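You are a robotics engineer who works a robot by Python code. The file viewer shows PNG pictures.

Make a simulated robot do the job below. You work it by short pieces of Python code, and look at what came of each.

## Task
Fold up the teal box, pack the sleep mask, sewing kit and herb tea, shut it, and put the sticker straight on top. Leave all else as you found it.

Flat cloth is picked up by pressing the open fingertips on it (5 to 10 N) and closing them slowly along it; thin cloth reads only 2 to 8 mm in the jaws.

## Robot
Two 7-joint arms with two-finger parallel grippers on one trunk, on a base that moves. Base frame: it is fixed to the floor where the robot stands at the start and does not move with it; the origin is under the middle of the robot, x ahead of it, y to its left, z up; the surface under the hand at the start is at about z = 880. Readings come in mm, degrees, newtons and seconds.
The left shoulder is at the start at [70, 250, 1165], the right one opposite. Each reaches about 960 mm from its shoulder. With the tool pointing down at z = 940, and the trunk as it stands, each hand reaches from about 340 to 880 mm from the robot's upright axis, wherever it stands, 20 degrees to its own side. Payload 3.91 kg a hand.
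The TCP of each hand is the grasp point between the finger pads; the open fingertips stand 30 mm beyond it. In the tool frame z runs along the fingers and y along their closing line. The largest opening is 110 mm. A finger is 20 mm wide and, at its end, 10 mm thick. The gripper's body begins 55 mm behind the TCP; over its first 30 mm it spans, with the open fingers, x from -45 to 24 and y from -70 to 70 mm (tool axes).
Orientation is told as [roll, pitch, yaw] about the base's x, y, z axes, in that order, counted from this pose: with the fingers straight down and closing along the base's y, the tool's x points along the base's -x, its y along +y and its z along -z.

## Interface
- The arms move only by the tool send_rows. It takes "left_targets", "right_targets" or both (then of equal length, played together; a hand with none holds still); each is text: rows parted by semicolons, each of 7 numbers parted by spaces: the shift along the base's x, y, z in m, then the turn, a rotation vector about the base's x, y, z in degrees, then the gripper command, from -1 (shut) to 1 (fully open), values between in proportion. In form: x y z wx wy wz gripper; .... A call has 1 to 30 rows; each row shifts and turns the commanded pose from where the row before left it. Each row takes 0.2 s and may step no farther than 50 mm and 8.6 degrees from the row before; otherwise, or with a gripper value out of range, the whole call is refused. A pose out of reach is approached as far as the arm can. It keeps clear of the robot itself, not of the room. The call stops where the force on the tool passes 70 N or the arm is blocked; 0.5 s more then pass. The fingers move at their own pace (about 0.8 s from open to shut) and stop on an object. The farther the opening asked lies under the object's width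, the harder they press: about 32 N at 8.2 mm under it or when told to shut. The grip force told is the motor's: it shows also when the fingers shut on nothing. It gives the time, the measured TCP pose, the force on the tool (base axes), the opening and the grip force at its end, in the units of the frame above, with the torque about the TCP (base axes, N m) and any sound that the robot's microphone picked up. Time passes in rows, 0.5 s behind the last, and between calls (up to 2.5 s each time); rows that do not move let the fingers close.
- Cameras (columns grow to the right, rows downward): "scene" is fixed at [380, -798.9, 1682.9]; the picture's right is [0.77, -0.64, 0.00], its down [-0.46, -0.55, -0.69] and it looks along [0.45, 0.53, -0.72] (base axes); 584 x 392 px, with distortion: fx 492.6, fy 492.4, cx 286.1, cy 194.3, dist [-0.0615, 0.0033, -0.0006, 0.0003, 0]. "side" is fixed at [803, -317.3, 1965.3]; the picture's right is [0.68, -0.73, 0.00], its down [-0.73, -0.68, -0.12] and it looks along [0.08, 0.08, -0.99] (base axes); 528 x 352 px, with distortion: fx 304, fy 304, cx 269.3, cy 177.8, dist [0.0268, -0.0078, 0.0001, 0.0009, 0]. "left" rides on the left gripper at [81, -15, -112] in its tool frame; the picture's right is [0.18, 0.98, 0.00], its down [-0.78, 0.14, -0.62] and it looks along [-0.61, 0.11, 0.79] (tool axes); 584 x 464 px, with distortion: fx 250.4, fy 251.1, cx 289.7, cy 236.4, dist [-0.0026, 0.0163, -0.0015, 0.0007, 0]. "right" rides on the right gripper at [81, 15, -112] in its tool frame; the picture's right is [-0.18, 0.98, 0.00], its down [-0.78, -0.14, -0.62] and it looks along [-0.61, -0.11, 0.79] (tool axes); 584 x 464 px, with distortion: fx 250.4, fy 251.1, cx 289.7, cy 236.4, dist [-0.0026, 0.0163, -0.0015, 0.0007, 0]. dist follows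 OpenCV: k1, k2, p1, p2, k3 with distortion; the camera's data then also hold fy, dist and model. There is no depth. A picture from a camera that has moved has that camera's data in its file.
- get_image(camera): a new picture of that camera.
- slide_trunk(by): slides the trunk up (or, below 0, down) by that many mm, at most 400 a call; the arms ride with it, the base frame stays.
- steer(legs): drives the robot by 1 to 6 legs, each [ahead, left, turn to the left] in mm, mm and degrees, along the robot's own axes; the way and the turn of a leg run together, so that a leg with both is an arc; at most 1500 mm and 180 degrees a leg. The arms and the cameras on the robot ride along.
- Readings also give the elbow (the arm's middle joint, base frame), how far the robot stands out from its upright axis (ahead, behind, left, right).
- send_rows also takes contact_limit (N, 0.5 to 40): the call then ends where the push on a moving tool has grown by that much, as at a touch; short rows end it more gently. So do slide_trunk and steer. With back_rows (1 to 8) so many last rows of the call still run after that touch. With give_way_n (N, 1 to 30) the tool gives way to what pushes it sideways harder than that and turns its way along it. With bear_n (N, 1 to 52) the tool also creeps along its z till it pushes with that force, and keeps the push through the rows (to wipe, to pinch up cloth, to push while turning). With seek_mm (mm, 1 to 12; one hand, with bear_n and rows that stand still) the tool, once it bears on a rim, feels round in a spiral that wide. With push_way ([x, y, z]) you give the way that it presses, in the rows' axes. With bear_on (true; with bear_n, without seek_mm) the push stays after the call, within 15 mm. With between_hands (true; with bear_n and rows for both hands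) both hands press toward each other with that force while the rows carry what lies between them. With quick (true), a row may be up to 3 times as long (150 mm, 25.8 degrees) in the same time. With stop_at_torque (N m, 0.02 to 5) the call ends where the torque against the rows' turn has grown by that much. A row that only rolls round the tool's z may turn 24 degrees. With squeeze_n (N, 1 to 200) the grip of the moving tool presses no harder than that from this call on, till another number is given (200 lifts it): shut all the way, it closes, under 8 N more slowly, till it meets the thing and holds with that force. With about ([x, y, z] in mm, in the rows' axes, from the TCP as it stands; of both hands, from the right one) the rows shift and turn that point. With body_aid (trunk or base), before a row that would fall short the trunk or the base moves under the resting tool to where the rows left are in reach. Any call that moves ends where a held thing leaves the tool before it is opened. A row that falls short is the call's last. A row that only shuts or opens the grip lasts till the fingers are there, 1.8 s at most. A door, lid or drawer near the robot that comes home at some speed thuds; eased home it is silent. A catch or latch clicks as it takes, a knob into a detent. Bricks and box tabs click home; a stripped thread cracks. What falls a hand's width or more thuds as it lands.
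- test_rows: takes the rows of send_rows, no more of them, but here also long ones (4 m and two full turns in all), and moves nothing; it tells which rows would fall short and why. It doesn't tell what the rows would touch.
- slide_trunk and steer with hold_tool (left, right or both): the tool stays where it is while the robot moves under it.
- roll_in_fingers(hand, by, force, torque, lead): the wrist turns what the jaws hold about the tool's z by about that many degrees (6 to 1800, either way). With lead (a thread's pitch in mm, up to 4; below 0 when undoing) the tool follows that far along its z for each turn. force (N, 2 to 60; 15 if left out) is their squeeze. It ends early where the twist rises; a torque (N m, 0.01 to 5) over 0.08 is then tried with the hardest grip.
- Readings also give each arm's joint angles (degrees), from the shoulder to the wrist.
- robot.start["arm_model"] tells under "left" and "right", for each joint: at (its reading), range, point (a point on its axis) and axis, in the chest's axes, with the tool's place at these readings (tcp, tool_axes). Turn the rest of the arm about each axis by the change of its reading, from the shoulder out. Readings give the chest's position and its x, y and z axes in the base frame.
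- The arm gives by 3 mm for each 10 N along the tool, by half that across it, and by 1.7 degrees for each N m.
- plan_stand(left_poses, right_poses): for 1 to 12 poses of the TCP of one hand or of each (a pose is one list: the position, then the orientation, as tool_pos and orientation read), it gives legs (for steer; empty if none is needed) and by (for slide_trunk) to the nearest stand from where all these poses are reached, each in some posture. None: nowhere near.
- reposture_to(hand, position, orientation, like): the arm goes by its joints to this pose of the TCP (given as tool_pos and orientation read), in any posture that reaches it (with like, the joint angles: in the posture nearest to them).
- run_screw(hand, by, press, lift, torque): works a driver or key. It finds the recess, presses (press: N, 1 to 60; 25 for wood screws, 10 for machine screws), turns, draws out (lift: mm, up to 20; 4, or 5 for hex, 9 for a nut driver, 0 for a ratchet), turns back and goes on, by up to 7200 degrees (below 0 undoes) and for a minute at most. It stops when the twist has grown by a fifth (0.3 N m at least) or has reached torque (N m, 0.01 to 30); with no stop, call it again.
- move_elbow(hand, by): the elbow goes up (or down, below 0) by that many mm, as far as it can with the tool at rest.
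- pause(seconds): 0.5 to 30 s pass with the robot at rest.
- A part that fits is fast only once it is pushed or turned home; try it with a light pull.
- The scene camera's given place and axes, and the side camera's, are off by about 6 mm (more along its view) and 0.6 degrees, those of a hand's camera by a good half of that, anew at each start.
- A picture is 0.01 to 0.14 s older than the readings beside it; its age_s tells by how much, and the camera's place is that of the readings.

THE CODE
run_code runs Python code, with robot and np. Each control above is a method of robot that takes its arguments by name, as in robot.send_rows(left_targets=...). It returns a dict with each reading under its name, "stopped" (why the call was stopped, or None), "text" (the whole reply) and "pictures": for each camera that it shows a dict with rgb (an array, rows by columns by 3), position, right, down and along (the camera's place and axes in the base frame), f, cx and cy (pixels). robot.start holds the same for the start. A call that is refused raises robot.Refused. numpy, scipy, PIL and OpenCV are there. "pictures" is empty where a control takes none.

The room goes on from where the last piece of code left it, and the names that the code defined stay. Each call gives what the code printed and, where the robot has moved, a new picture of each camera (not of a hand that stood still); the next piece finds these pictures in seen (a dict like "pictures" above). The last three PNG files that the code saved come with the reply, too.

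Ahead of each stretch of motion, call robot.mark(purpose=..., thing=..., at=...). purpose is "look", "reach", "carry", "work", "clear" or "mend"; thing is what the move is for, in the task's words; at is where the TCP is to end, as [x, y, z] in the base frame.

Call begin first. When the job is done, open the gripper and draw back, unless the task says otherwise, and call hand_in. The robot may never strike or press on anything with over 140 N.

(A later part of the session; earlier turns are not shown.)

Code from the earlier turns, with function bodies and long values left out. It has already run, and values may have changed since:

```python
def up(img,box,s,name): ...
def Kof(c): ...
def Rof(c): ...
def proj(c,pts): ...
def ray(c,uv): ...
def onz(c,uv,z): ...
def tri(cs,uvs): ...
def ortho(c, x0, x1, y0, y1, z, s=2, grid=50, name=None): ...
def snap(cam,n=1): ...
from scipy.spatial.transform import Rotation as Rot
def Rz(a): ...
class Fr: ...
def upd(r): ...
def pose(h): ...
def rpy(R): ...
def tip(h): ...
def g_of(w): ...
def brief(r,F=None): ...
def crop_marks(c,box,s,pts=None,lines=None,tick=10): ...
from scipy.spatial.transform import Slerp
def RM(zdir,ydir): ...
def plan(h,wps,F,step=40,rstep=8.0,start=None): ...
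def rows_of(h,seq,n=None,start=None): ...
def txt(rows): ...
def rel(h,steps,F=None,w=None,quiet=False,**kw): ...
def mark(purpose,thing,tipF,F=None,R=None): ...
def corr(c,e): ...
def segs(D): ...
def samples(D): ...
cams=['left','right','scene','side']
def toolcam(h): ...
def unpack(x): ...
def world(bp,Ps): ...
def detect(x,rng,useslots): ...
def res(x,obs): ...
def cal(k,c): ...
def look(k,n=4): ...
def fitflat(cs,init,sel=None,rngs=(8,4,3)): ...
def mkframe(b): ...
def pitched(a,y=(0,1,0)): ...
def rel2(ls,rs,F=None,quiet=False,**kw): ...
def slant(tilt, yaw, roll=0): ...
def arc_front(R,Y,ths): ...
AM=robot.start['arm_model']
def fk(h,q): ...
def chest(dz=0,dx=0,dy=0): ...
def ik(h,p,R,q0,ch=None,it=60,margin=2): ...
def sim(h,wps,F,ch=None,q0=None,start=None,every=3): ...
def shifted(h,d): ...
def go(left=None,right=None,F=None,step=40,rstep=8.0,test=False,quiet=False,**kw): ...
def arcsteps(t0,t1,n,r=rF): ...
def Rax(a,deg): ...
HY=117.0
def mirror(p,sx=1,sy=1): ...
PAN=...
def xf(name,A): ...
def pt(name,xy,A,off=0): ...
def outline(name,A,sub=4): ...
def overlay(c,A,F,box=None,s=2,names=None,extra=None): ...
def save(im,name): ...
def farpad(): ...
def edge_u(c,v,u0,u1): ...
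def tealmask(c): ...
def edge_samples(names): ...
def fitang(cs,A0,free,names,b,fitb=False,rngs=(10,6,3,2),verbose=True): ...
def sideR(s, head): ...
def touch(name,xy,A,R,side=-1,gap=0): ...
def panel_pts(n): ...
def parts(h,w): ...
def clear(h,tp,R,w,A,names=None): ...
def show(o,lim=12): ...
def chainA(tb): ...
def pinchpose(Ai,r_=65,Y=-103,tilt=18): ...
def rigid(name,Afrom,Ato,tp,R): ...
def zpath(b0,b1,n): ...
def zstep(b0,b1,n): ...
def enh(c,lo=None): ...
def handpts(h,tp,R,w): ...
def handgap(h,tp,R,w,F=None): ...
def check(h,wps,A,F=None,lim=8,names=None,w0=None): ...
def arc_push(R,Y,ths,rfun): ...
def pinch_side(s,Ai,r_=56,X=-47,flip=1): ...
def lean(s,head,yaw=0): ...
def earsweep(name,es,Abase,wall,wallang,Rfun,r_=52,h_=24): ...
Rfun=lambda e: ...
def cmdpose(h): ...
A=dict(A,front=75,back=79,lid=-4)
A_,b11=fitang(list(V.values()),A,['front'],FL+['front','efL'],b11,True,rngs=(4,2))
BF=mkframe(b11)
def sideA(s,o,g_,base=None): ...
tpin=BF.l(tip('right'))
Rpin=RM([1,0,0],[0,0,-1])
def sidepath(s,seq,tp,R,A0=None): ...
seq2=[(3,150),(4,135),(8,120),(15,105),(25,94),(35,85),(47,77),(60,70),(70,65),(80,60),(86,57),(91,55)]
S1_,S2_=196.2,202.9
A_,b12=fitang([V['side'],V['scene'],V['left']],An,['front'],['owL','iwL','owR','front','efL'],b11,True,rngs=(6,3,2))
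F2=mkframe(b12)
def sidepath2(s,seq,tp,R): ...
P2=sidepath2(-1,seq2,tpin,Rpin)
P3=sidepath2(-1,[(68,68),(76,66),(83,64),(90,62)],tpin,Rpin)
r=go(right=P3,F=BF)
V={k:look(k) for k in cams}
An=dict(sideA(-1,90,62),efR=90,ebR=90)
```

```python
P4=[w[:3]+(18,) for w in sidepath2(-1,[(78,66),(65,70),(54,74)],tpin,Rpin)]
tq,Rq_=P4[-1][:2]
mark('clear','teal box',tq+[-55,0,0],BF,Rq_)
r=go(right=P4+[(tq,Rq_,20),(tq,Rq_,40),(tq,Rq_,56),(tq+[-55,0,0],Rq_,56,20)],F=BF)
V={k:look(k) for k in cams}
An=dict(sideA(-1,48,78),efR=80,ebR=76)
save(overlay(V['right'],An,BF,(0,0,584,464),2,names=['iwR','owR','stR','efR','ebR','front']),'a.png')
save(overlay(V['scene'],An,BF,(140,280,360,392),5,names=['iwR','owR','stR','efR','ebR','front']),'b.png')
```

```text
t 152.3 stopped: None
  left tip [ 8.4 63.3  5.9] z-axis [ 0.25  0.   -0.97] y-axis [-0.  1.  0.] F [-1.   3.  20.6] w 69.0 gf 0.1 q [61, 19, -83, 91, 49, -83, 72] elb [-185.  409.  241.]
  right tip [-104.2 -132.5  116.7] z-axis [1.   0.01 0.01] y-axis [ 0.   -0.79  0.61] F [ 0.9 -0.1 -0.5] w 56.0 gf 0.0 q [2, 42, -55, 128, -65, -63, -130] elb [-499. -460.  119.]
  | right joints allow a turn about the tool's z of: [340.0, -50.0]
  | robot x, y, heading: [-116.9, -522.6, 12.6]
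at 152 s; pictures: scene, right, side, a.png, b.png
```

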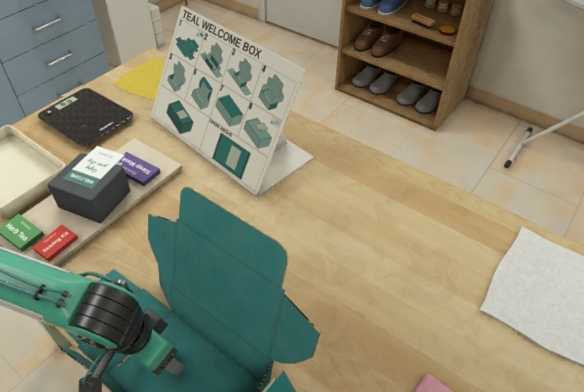

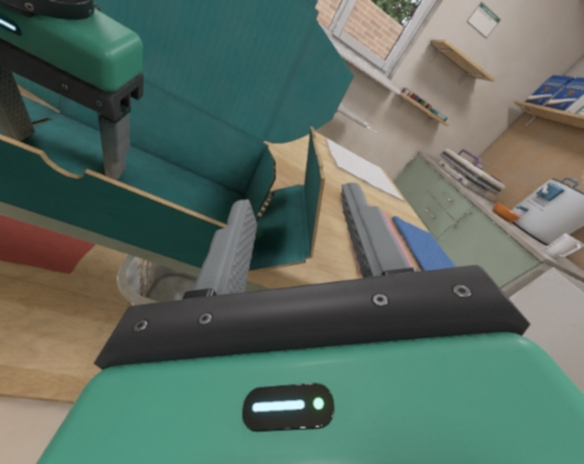

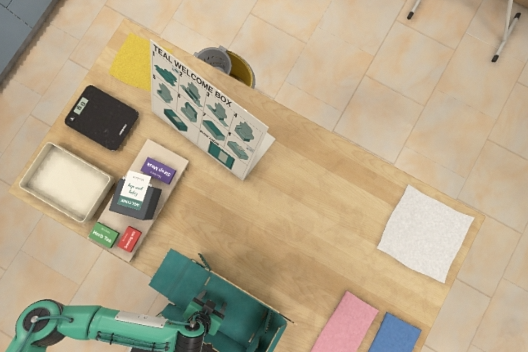

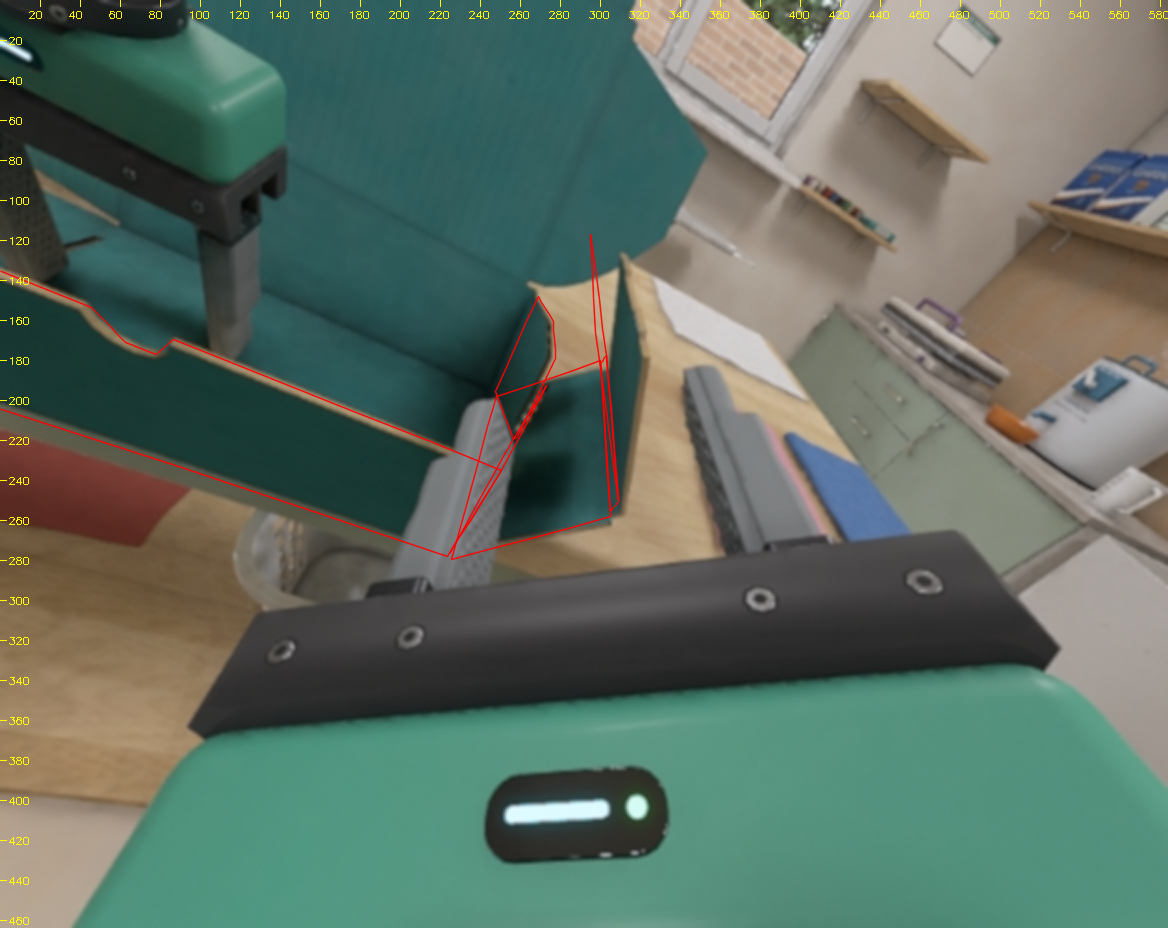

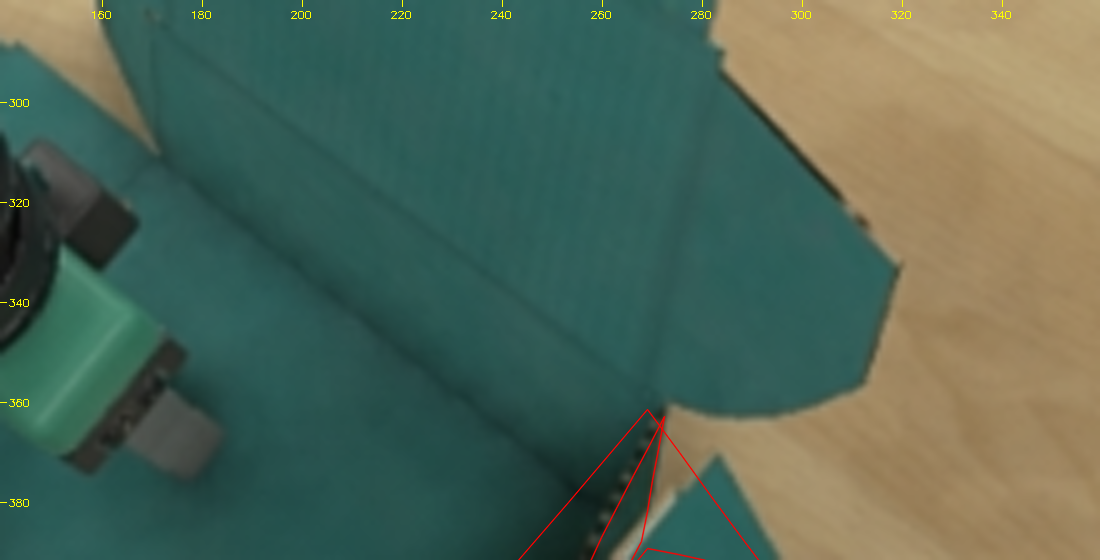

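```python
import inspect
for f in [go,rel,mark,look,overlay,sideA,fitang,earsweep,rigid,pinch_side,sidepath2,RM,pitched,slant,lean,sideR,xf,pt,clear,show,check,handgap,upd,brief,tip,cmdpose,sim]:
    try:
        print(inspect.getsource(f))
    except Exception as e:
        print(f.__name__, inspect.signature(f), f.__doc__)
print(A)
```

```text
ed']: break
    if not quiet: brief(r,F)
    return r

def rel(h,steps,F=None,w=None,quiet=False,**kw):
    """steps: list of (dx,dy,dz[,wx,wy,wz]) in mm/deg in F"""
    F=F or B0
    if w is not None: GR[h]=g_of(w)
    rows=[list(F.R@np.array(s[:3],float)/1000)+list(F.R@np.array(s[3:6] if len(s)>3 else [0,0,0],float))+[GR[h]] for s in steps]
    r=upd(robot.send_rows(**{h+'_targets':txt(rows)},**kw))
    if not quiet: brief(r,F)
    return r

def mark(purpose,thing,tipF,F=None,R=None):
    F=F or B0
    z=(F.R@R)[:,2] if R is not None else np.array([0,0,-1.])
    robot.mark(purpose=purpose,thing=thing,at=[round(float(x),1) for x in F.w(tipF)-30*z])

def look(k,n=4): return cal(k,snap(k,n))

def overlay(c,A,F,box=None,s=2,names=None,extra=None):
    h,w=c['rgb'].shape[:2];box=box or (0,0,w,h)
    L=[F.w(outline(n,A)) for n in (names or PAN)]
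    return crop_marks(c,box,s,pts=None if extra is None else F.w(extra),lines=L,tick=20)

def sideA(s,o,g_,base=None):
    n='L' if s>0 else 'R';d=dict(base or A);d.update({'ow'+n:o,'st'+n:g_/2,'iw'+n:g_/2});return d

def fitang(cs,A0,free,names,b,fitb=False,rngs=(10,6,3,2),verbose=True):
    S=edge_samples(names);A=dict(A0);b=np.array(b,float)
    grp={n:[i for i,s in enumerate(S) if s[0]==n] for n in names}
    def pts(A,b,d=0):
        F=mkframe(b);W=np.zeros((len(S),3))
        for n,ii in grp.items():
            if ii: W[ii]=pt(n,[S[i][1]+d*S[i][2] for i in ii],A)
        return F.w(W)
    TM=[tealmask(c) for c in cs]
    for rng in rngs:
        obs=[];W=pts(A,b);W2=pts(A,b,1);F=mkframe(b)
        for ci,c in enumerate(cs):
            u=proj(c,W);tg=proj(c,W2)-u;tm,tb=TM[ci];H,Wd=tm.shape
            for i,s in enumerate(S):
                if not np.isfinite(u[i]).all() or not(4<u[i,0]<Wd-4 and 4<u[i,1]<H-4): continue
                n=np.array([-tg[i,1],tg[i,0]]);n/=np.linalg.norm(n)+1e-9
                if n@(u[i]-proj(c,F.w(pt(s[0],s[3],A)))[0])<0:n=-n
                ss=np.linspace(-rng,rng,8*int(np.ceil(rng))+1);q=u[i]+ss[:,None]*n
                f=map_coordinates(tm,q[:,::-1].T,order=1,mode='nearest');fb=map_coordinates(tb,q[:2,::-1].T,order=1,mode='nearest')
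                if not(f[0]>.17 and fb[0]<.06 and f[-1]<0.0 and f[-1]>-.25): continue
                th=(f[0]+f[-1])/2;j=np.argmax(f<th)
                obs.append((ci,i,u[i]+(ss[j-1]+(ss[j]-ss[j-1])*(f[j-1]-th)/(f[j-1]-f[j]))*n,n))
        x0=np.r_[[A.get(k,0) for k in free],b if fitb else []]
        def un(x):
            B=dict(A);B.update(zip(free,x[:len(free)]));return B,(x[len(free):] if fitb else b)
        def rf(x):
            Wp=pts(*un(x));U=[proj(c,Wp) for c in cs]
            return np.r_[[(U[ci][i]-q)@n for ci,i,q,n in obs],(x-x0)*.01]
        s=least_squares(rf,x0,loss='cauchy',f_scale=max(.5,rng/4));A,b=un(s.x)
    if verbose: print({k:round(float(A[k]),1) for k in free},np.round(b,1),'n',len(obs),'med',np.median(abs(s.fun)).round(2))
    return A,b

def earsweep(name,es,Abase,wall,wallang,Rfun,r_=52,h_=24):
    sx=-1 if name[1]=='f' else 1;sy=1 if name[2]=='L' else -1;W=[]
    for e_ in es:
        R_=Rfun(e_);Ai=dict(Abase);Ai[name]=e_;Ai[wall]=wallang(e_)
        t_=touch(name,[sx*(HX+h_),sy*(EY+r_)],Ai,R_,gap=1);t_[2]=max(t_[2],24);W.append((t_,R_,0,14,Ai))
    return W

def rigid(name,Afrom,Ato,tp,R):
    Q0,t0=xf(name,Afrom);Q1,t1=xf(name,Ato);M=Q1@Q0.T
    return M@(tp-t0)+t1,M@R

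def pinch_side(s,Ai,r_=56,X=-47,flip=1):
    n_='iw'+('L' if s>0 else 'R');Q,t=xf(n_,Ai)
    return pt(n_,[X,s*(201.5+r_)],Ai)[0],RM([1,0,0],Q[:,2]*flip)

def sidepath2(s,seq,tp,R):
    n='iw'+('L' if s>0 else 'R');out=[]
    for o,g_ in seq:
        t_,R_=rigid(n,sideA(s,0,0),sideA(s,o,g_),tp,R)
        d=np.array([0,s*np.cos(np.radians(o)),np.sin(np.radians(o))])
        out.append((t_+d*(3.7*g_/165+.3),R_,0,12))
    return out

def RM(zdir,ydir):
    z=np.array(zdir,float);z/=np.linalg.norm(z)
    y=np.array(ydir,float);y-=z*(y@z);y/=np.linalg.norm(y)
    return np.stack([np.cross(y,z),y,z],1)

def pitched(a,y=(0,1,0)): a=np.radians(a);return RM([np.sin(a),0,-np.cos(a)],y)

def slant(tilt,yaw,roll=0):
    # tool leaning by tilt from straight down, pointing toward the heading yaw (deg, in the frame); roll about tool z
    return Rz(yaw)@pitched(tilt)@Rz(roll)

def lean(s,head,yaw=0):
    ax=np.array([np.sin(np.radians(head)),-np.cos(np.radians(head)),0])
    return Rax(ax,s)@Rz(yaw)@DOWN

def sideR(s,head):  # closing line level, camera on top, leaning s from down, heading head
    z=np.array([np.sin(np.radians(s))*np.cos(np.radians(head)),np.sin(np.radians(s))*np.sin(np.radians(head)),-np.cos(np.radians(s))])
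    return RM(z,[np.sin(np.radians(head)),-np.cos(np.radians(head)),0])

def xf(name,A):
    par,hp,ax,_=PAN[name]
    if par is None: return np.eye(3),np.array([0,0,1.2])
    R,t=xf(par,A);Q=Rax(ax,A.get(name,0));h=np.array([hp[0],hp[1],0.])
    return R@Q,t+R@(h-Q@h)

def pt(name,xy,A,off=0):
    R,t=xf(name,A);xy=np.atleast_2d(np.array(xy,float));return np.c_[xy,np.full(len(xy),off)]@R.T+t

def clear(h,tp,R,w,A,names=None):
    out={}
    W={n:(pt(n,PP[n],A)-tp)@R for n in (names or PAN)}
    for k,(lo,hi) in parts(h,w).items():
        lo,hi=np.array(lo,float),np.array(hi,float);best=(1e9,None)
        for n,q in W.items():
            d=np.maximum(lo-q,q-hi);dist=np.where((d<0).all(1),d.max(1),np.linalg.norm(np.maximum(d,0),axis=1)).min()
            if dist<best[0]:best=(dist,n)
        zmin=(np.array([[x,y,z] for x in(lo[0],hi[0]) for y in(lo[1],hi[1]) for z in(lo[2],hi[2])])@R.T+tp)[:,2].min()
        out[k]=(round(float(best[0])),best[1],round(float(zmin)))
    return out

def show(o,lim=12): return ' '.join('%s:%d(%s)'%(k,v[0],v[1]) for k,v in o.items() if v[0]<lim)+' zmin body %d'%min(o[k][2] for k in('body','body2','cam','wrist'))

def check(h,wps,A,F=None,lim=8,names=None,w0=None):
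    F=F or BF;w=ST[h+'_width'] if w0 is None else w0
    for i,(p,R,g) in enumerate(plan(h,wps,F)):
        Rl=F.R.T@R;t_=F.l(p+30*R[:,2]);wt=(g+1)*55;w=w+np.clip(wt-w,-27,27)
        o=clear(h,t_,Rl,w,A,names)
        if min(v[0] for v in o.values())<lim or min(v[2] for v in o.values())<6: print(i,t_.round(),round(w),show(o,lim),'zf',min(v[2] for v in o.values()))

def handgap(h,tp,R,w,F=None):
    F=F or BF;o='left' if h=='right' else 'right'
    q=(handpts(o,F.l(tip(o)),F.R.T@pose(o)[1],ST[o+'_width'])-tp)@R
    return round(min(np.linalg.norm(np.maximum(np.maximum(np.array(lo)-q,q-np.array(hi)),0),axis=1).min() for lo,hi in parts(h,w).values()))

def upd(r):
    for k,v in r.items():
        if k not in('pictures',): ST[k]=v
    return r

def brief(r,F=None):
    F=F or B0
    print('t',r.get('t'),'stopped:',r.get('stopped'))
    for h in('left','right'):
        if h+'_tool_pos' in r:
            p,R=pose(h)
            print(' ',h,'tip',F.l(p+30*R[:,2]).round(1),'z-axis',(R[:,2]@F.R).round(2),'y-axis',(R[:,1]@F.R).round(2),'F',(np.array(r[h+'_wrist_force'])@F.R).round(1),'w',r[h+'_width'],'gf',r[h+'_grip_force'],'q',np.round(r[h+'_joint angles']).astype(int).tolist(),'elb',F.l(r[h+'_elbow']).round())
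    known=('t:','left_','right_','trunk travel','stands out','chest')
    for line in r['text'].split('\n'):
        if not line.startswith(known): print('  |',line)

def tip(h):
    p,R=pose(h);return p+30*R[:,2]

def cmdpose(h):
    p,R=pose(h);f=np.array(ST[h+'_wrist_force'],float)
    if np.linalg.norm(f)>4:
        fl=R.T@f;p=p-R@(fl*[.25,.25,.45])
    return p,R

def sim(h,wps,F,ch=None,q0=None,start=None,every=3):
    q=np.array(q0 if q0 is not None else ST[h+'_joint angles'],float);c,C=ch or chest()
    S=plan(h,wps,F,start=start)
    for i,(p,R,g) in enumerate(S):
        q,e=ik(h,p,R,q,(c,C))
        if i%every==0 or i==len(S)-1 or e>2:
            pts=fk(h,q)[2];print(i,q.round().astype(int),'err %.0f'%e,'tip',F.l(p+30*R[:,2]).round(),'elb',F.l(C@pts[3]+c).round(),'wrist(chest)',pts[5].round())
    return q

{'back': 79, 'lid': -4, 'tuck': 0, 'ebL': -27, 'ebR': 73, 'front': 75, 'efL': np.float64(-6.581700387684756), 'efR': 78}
at 152 s; pictures: none, as the robot has not moved
```

```python
V={k:look(k) for k in cams}
A1=sideA(-1,47,69)
A1.update(front=76,back=80,efR=80,ebR=76)
save(overlay(V['right'],A1,BF,s=2),'a.png')
save(overlay(V['left'],A1,BF,s=2),'b.png')
save(up(V['scene']['rgb'],2),'c.png')
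```

```text
Traceback (most recent call last):
  File "code72", line 6, in <module>
    save(up(V['scene']['rgb'],2),'c.png')
         ~~^^^^^^^^^^^^^^^^^^^^^
TypeError: up() missing 2 required positional arguments: 's' and 'name'
at 152 s; pictures: a.png, b.png
```

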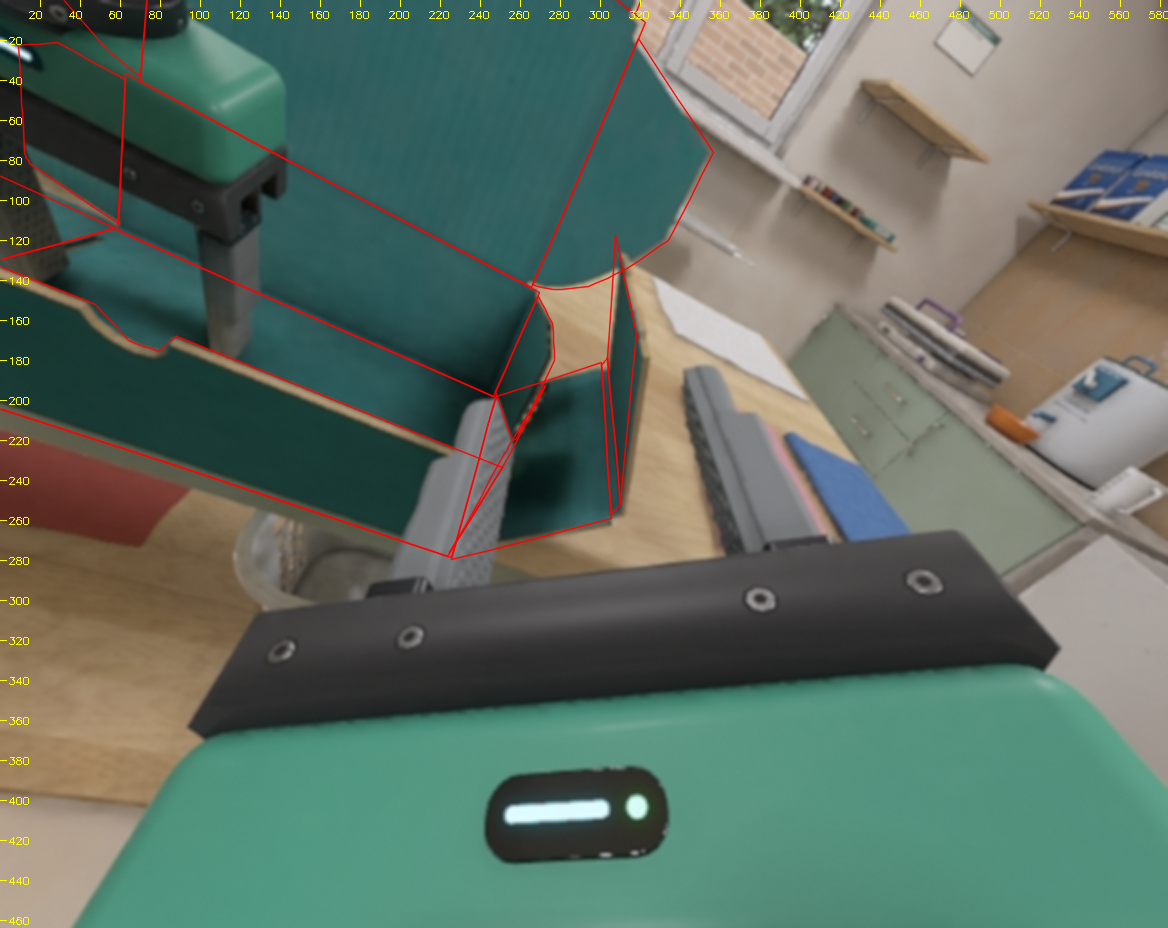

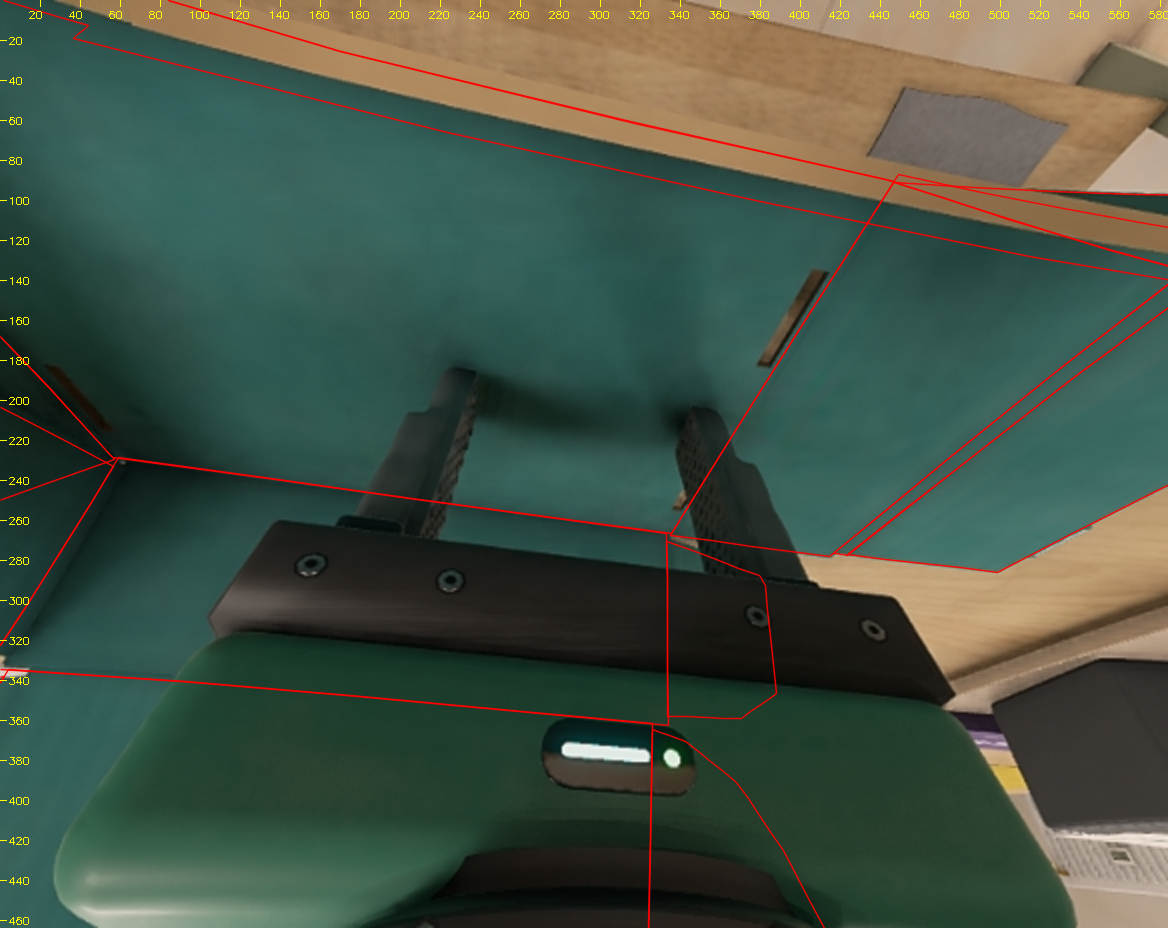

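```python
print(proj(V['scene'],BF.w([0,0,0])),proj(V['side'],BF.w([0,0,0])))
save(overlay(V['scene'],A1,BF,box=(140,120,440,392),s=4),'a.png')
save(overlay(V['side'],A1,BF,box=(150,100,400,330),s=4),'b.png')
save(overlay(V['right'],A1,BF,box=(220,100,380,300),s=5),'c.png')
```

```text
[[185.62052178 382.56940142]] [[228.87620427 309.45650336]]
at 152 s; pictures: a.png, b.png, c.png
```

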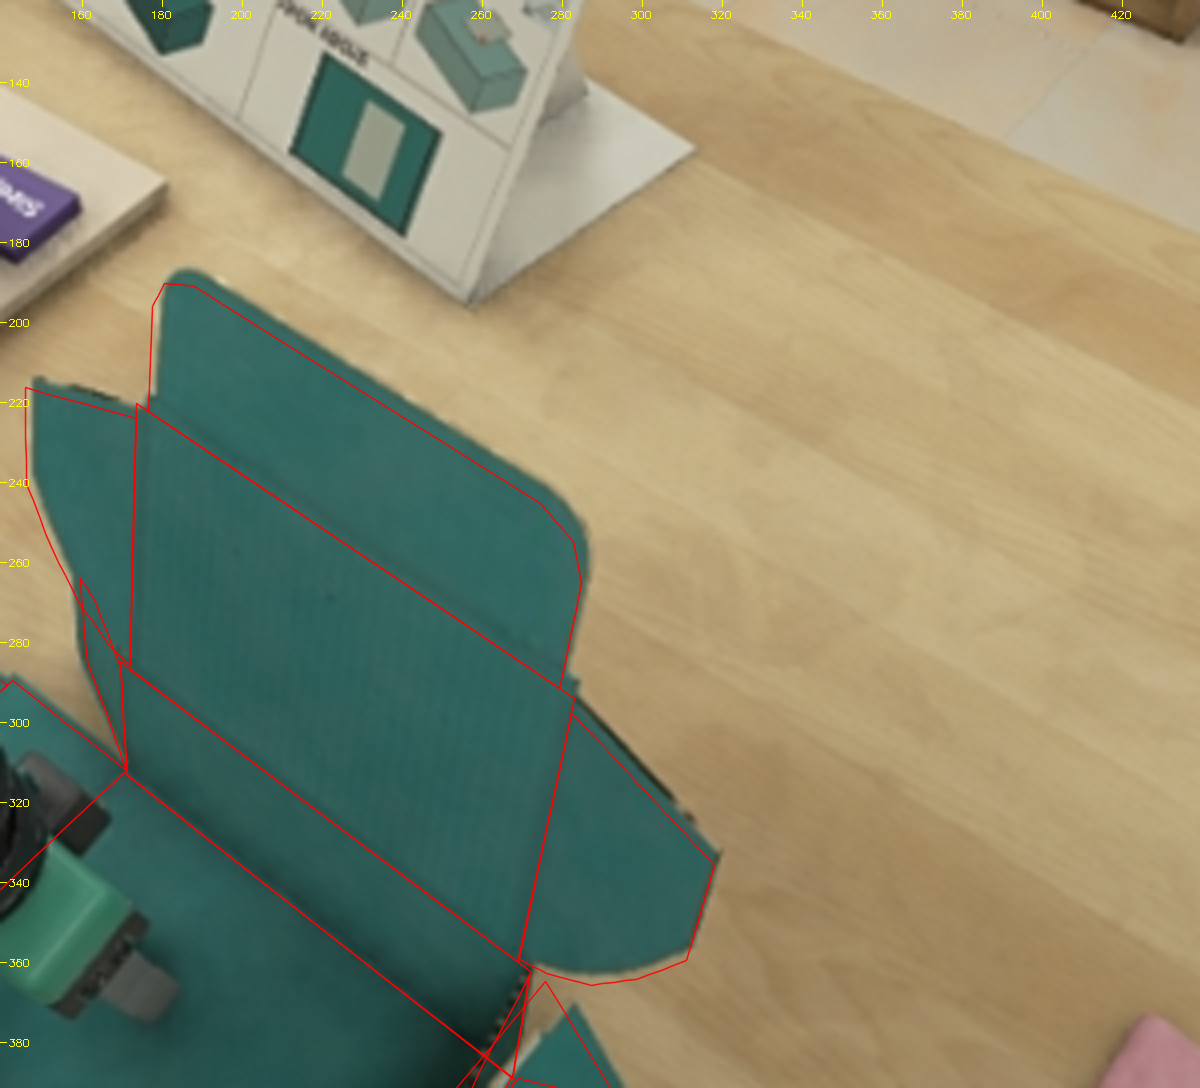

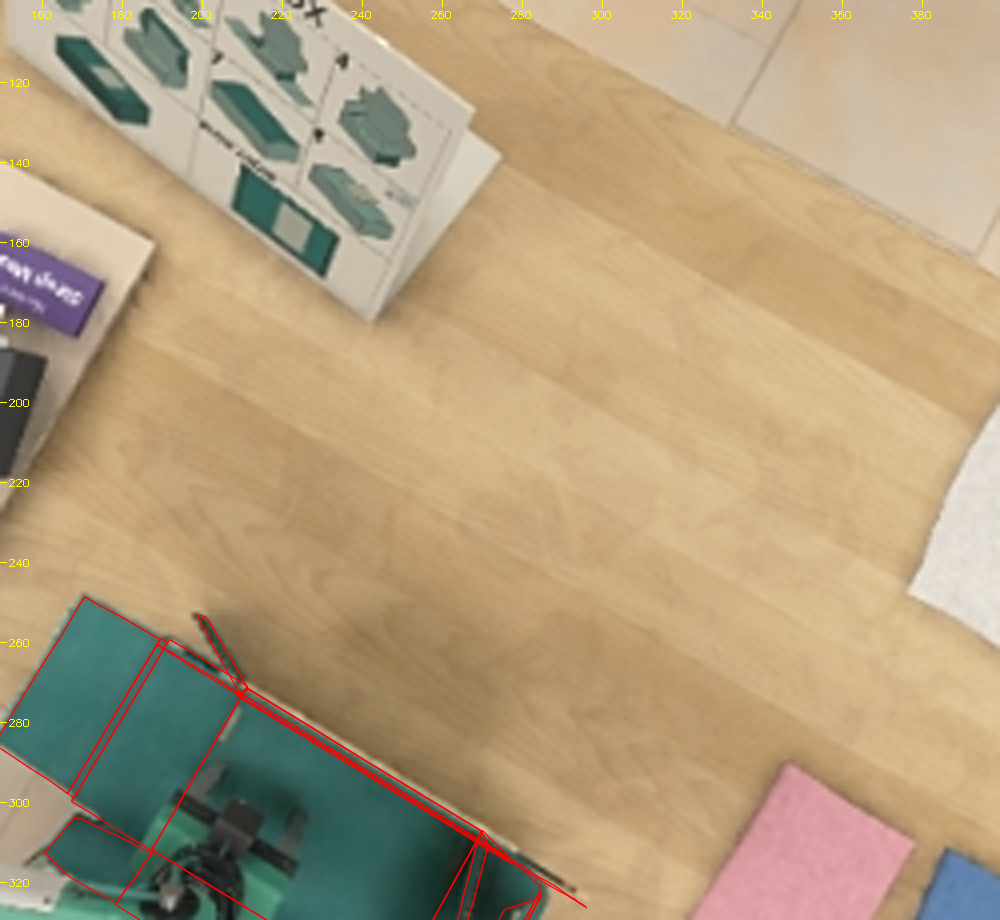

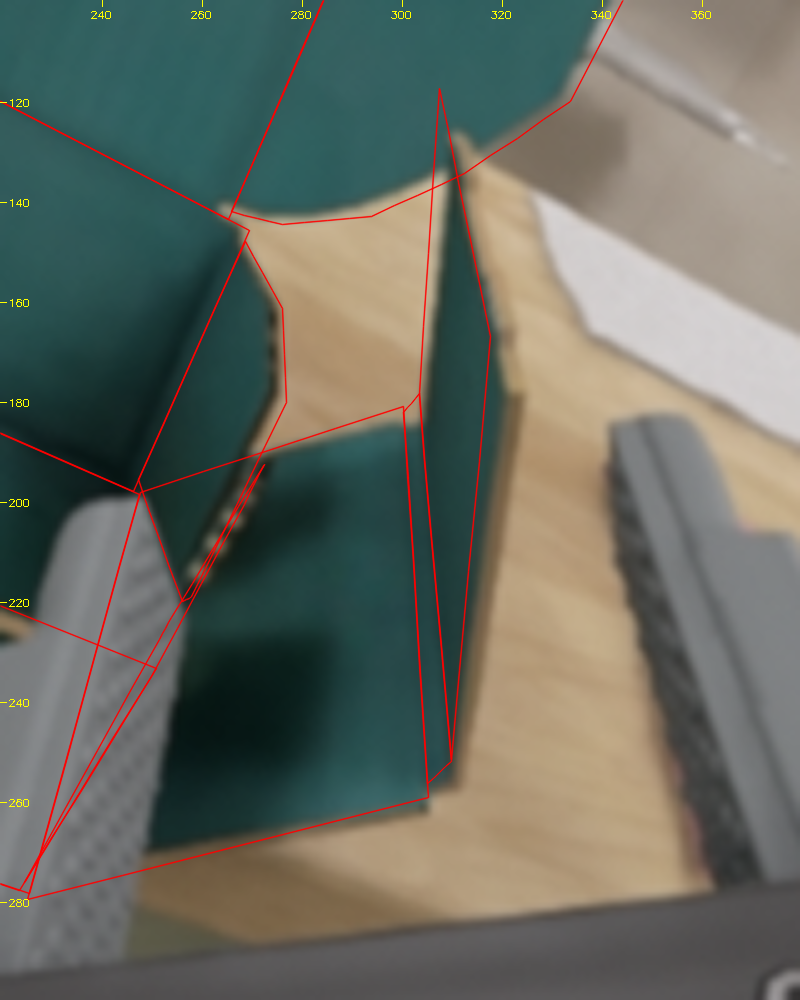

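```python
p,e=tri([V['scene'],V['right']],[(283.3,370.7),(310.5,125.5)]);print(BF.l(p).round(1),e)
print(pt('iwR',[(70.9,-278.8),(-70.9,-278.8),(73.5,-202.9),(-73.5,-202.9)],A1).round(1))
cr=BF.cam(V['right'])
def onx(c,uv,X):
    d=ray(c,uv);t=(X-c['position'][0])/d[:,0];return c['position']+d*t[:,None]
print('front inner end',onx(cr,(322.5,178.5),-71).round(1))
print('front iw root',onx(cr,(310.5,257),-73.5).round(1),'ow top',onx(cr,(305,262),-77.5).round(1))
print('back ow top',onx(cr,(303.5,184),77.5).round(1),'back iw end',onx(cr,(310.5,125.5),71).round(1))
Af,bf=fitang([V['right'],V['scene'],V['side']],A1,['owR','stR','iwR'],['owR','iwR','stR'],b11)
save(crop_marks(V['side'],(220,270,330,352),8),'a.png')
save(overlay(V['side'],Af,BF,box=(220,270,330,352),s=8),'b.png')
save(overlay(V['right'],Af,BF,box=(220,100,380,300),s=5),'c.png')
```

```text
[  73.5 -148.6  126.8] [1.8715933106652, 1.871593310665179]
[[  70.9 -138.7  134. ]
 [ -70.9 -138.7  134. ]
 [  73.5 -172.    65.7]
 [ -73.5 -172.    65.7]]
front inner end [[ -71.  -146.3  128.1]]
front iw root [[ -73.5 -176.    60.2]] ow top [[ -77.5 -172.6   55.9]]
back ow top [[  77.5 -177.3   57.1]] back iw end [[  71.  -146.4  128. ]]
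{'owR': 43.8, 'stR': 2.9, 'iwR': 70.7} [-304.    48.    -0.5] n 37 med 0.12
at 152 s; pictures: a.png, b.png, c.png
```

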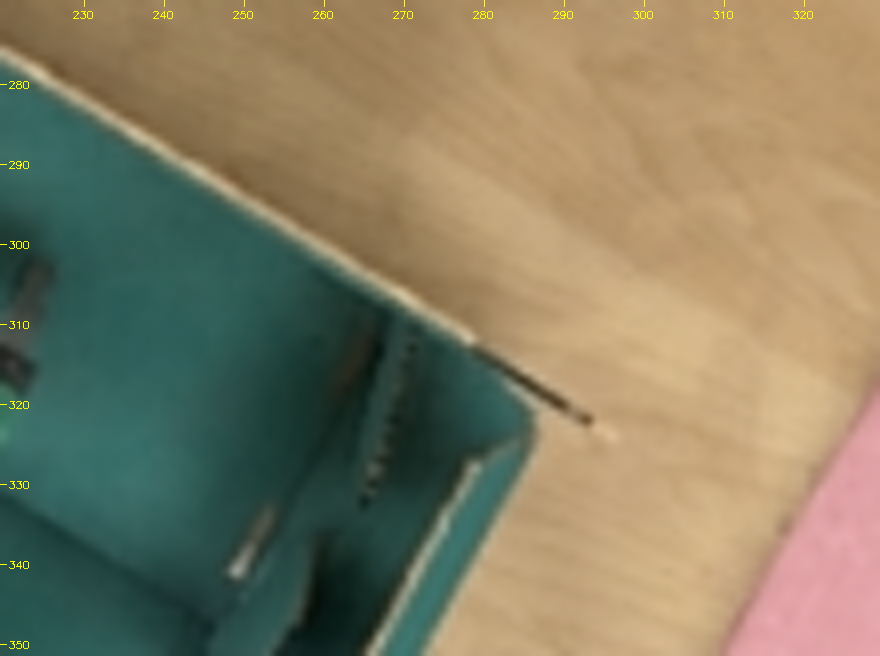

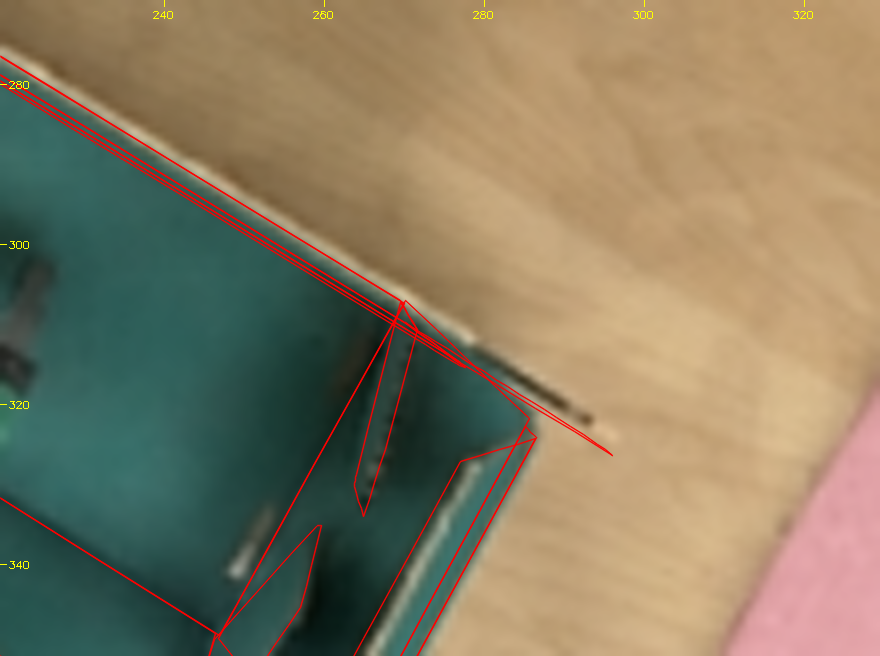

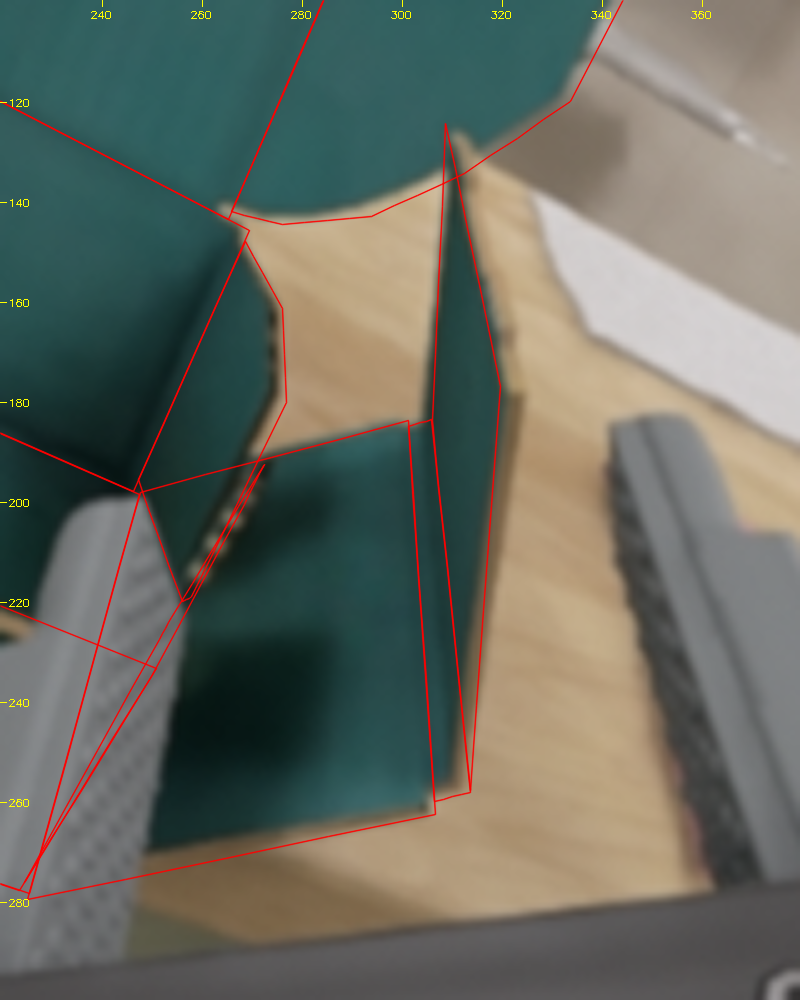

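```python
def chain(o,g_):
    d=lambda a:np.array([-np.cos(np.radians(a)),np.sin(np.radians(a))])
    n=lambda a:np.array([-np.sin(np.radians(a)),-np.cos(np.radians(a))])  # outer face normal
    P0=np.array([0,1.2]);P1=P0+79.2*d(o);P2=P1+6.7*d(o+g_/2)
    return P0,P1,P2,d(o),n(o),d(o+g_),n(o+g_)
def straddle(s,o,g_,tau,sout,go_=1.0,gi=0.0,X=-8,verbose=False):
    P0,P1,P2,do,no,di,ni=chain(o,g_)
    zt=np.array([np.sin(np.radians(tau)),-np.cos(np.radians(tau))]);yt=np.array([np.cos(np.radians(tau)),np.sin(np.radians(tau))])
    a=P0+sout*do+no*(1.25+go_)
    w=((P2+ni*(1.25+gi))-a)@ni/(yt@ni)
    b=a+w*yt;c=(a+b)/2
    if verbose: print('o',o,'g',g_,'tau',tau,'w %.1f'%w,'r_in %.0f'%((b-P2)@di),'c',c.round(1),'apex depth %.0f'%((c-P1)@zt))
    R=RM([0,-s*zt[0],zt[1]],[0,yt[0],-s*yt[1]])
    return np.array([X,s*(117-c[0]),c[1]]),R,w
tab=[(44,70,75,62),(55,70,64,62),(67,71,52,61),(79,73,40,60),(88,78,30,57),(89,90,22,54),(89,102,15,51),(89,114,9,47),(89,126,5,42),(89,138,2,37),(89,150,0,32),(89,162,0,29),(89,172,0,27),(90,180,0,26)]
SP=[straddle(-1,*t,verbose=True) for t in tab]
print(SP[0][1].round(2))
```

```text
o 44 g 70 tau 75 w 131.0 r_in 116 c [-29.2 105.9] apex depth 14
o 55 g 70 tau 64 w 131.0 r_in 116 c [ -8.7 109.5] apex depth 14
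o 67 g 71 tau 52 w 124.5 r_in 109 c [ 12.4 105.5] apex depth 15
o 79 g 73 tau 40 w 110.3 r_in 95 c [28.6 95.1] apex depth 16
o 88 g 78 tau 30 w 96.9 r_in 81 c [37.7 82.3] apex depth 19
o 89 g 90 tau 22 w 87.0 r_in 74 c [37.2 71.5] apex depth 23
o 89 g 102 tau 15 w 78.7 r_in 70 c [34.9 62.3] apex depth 27
o 89 g 114 tau 9 w 70.2 r_in 67 c [31.6 53.6] apex depth 32
o 89 g 126 tau 5 w 60.1 r_in 63 c [27.  45.8] apex depth 37
o 89 g 138 tau 2 w 49.6 r_in 60 c [21.9 39. ] apex depth 42
o 89 g 150 tau 0 w 38.8 r_in 58 c [16.6 33.2] apex depth 47
o 89 g 162 tau 0 w 27.0 r_in 55 c [10.7 30.2] apex depth 50
o 89 g 172 tau 0 w 17.6 r_in 54 c [ 6.1 28.2] apex depth 52
o 90 g 180 tau 0 w 10.2 r_in 53 c [ 2.9 27.2] apex depth 53
[[-1.    0.    0.  ]
 [ 0.    0.26  0.97]
 [ 0.    0.97 -0.26]]
at 152 s; pictures: none, as the robot has not moved
```

```python
from scipy.optimize import brentq
def strad_w(s,o,tau,sout,w,go_=.5,X=-8):
    P0,P1,P2,do,no,di,ni=chain(o,70)
    zt=np.array([np.sin(np.radians(tau)),-np.cos(np.radians(tau))]);yt=np.array([np.cos(np.radians(tau)),np.sin(np.radians(tau))])
    a=P0+sout*do+no*(1.25+go_);c=a+w/2*yt
    return np.array([X,s*(117-c[0]),c[1]]),RM([0,-s*zt[0],zt[1]],[0,yt[0],-s*yt[1]]),w
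def strad_r(s,o,g_,sout,r_,go_=1.5,gi=0,X=-8):
    P0,P1,P2,do,no,di,ni=chain(o,g_)
    a=P0+sout*do+no*(1.25+go_);b=P2+r_*di+ni*(1.25+gi);v=b-a;w=np.linalg.norm(v);tau=np.degrees(np.arctan2(v[1],v[0]))
    return strad_w(s,o,tau,sout,w,go_,X)+(tau,)
for g_,so in [(72,58),(80,56),(90,53),(100,50),(110,46),(120,42),(130,38),(140,34),(150,30),(160,28),(170,27),(180,26.5)]:
    t_,R_,w_,ta=strad_r(-1,89,g_,so,54);print(g_,so,t_.round(1),round(w_,1),round(ta,1))
for o,ta,w_ in [(44,50,96),(55,50,96),(66,50,96),(77,49,90),(88,46,72)]:
    t_,R_,w_=strad_w(-1,o,ta,59,w_);Ai=sideA(-1,o,70,A1);Ai.update(efR=max(80,o),ebR=max(76,o))
    print(o,t_.round(),show(clear('right',t_,R_,w_,Ai),20),handgap('right',t_,R_,w_))
t1_,R1_,_=strad_w(-1,44,50,59,96,go_=5)
Rnow=BF.R.T@pose('right')[1]
sl=Slerp([0,1],Rot.from_matrix([Rnow,R1_]))
print('rot',np.degrees(Rot.from_matrix(R1_@Rnow.T).magnitude()))
back=t1_-R1_[:,2]*62
WP=[([-112,-165,140],sl(.35).as_matrix(),96),([-80,back[1]-8,back[2]+8],sl(.8).as_matrix(),96),(back,R1_,96),(t1_,R1_,96,25)]
A1=sideA(-1,44,70,A1)
check('right',WP,A1,lim=12)
go(right=WP,F=BF,test=True)
sim('right',WP,BF)
```

```text
72 58 [ -8.  -92.3  81.9] 72.8 38.7
80 56 [ -8.  -91.1  77.1] 71.5 34.0
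90 53 [ -8.  -90.2  70.8] 69.4 28.6
100 50 [ -8.  -90.2  64.4] 66.3 23.5
110 46 [ -8.  -91.   57.5] 62.6 19.4
120 42 [ -8.  -92.6  50.9] 57.8 15.7
130 38 [ -8.  -95.   44.7] 52.0 12.4
140 34 [ -8. -98.  39.] 45.2 9.8
150 30 [  -8.  -101.7   33.9] 37.6 8.3
160 28 [  -8.  -105.8   30.4] 29.1 5.0
170 27 [  -8.  -110.2   28.2] 20.0 0.5
180 26.5 [  -8.  -114.9   27.1] 10.8 -5.9
44 [  -8. -130.   78.] f+up:16(iwR) f-:2(owR) f-up:8(stR) zmin body 84 97
55 [  -8. -121.   85.] f+:9(iwR) f+up:8(iwR) f-:2(owR) f-up:11(owR) zmin body 92 89
66 [  -8. -112.   91.] f+:4(iwR) f+up:16(iwR) f-:2(owR) f-up:15(owR) zmin body 98 80
77 [  -8. -102.   92.] f+:3(iwR) f-:2(owR) f-up:18(owR) zmin body 103 72
88 [ -8. -96.  86.] f+:7(iwR) f-:2(owR) zmin body 103 69
rot 120.89453908720785
17 [  -8. -165.  101.] 96 f+:11(iwR) zmin body 107 zf 57
18 [  -8. -149.   88.] 96 f+:11(iwR) f-:8(stR) zmin body 94 zf 43
19 [  -8. -133.   74.] 96 f+up:11(iwR) f-:6(owR) f-up:11(stR) zmin body 81 zf 30
20 rows: every row is in reach
0 [   3   48  -56  128  -65  -58 -129] err 0 tip [-106. -138.  121.] elb [-497. -488.  149.] wrist(chest) [ 267. -206. -310.]
3 [   7   62  -56  129  -67  -40 -125] err 0 tip [-109. -154.  132.] elb [-490. -550.  233.] wrist(chest) [ 280. -286. -293.]
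6 [  11   72  -54  127  -85  -20 -109] err 0 tip [-107. -168.  137.] elb [-486. -580.  299.] wrist(chest) [ 317. -355. -268.]
9 [  51   77  -88  119 -153  -15  -44] err 0 tip [ -94. -178.  130.] elb [-440. -588.  361.] wrist(chest) [ 382. -402. -242.]
12 [ 107   64 -145  110 -162  -28  -36] err 22 tip [ -80. -188.  122.] elb [-345. -559.  468.] wrist(chest) [ 461. -418. -197.]
13 [ 110   59 -145  106 -162  -31  -34] err 54 tip [ -62. -186.  120.] elb [-315. -539.  488.] wrist(chest) [ 502. -405. -172.]
14 [ 112   53 -145  102 -162  -35  -32] err 81 tip [ -44. -184.  118.] elb [-287. -516.  507.] wrist(chest) [ 539. -389. -150.]
15 [ 113   48 -145   98 -162  -39  -31] err 105 tip [ -26. -182.  116.] elb [-263. -491.  522.] wrist(chest) [ 572. -372. -131.]
16 [ 113   43 -145   93 -162  -43  -31] err 126 tip [  -8. -180.  114.] elb [-241. -465.  535.] wrist(chest) [ 603. -354. -114.]
17 [ 111   41 -145   93 -162  -41  -32] err 108 tip [  -8. -165.  101.] elb [-229. -456.  524.] wrist(chest) [ 601. -342. -137.]
18 [ 108   39 -145   92 -162  -39  -33] err 90 tip [  -8. -149.   88.] elb [-218. -446.  513.] wrist(chest) [ 599. -331. -159.]
19 [ 106   37 -145   92 -162  -37  -34] err 72 tip [  -8. -133.   74.] elb [-208. -437.  502.] wrist(chest) [ 597. -320. -181.]
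at 152 s; pictures: scene, side
```

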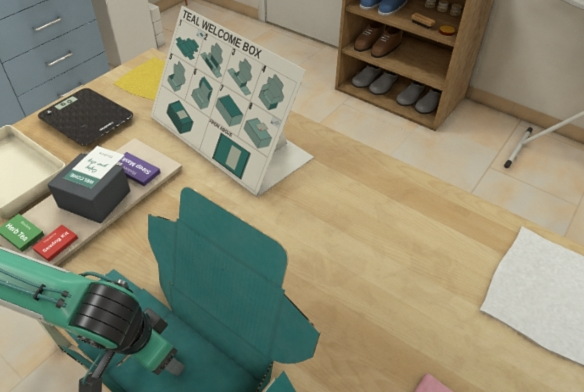

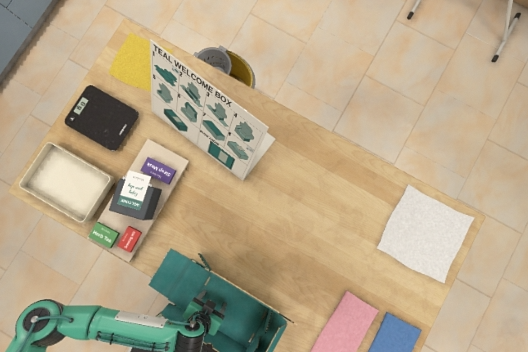

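```python
def nullscan(h,tp,R,F,n=60,ch=None,seed=0,show_=True):
    rs=np.random.RandomState(seed);rg=np.array(AM[h]['range']);c,C=ch or chest();Rb=F.R@R;p=F.w(tp)-30*Rb[:,2];out=[]
    for i in range(n):
        q0=np.array([rs.uniform(0,90),rs.uniform(10,90),rs.uniform(-110,0),rs.uniform(50,120),rs.uniform(-150,150),rs.uniform(-90,90),rs.uniform(-150,150)])
        q,e=ik(h,p,Rb,q0,(c,C),it=100)
        if e<1: out.append((F.l(C@fk(h,q)[2][3]+c)[2],q))
    out.sort(key=lambda a:(a[1][5]>0,a[0]))
    if show_:
        last=None
        for z,q in out:
            if last is None or abs(z-last[0])>35 or (q[5]>0)!=(last[1][5]>0): print('   elbz %.0f'%z,q.round().astype(int));last=(z,q)
    return out
def fwd(R,phi): return R@Rax([0,1,0],-phi)
for phi in (0,25):
    t_,R_,_=strad_w(-1,44,50,59,96);R_=fwd(R_,phi);print('phi',phi,R_[:,2].round(2));nullscan('right',t_,R_,BF,n=80)
t_,R_,_,_=strad_r(-1,89,170,27,54);print('end');_=nullscan('right',t_,R_,BF,n=80)
```

```text
phi 0 [ 0.    0.77 -0.64]
   elbz 74 [  24    5    8   92   57 -113   16]
   elbz 126 [ 26  30 -19  92  84 -88  25]
   elbz 167 [ 31  39 -32  92  93 -77  25]
   elbz 218 [ 40  46 -48  92 103 -67  24]
   elbz 254 [ 47  50 -60  92 110 -61  21]
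   elbz 306 [ 60  53 -79  92 121 -52  17]
   elbz 392 [  83   51 -112   92  144  -41    3]
   elbz 428 [  92   48 -126   92  158  -38   -7]
   elbz 189 [  35   42  -39   92  -83   73 -155]
   elbz 224 [  41   47  -50   92  -76   66 -157]
   elbz 266 [  50   51  -65   92  -68   59 -160]
   elbz 305 [  60   53  -79   92  -59   52 -163]
   elbz 342 [  70   53  -93   91  -50   47 -168]
   elbz 438 [  94   47 -129   91  -18   37  170]
   elbz 480 [ 102   41 -144   91    3   36  155]
phi 25 [ 0.42  0.69 -0.58]
   elbz 45 [ 10  10   4 108  55 -86  21]
   elbz 81 [  20  -21   32  108   28 -109   -5]
   elbz 122 [ 14  37 -21 108  70 -59  35]
   elbz 162 [ 19  45 -31 108  75 -50  39]
   elbz 202 [ 26  51 -42 108  78 -42  41]
   elbz 238 [ 34  56 -53 108  81 -35  44]
   elbz 280 [ 46  59 -69 108  84 -27  45]
   elbz 317 [ 58  60 -84 108  87 -21  47]
   elbz 419 [  90   56 -127  108  134   -2   13]
   elbz 201 [  26   51  -41  108 -102   42 -139]
   elbz 264 [  41   58  -63  108  -97   30 -135]
   elbz 322 [  59   60  -86  108  -92   20 -134]
   elbz 392 [  83   58 -116  108  -79    7 -137]
   elbz 428 [  92   54 -130  108   11    2  137]
   elbz 474 [ 102   48 -145  108   84   10   70]
end
   elbz 117 [  34   16  -32   94   33 -113   36]
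   elbz 159 [  41   24  -46   94   46 -106   45]
   elbz 210 [ 50  31 -60  94  57 -97  52]
   elbz 249 [ 57  33 -71  94  64 -91  56]
   elbz 326 [ 72  35 -92  94  75 -78  60]
   elbz 363 [  79   34 -102   94   80  -72   62]
   elbz 432 [  92   30 -121   94   90  -60   63]
   elbz 522 [ 106   18 -145   94  110  -41   59]
   elbz 183 [  45   28  -53   94 -128  102 -131]
   elbz 221 [  52   31  -63   94 -121   96 -127]
   elbz 275 [  62   35  -78   94 -113   87 -122]
   elbz 368 [  80   34 -104   94  -99   71 -118]
   elbz 438 [  93   30 -122   94  -89   59 -117]
   elbz 522 [ 106   18 -145   94  -70   41 -121]
at 152 s; pictures: none, as the robot has not moved
```

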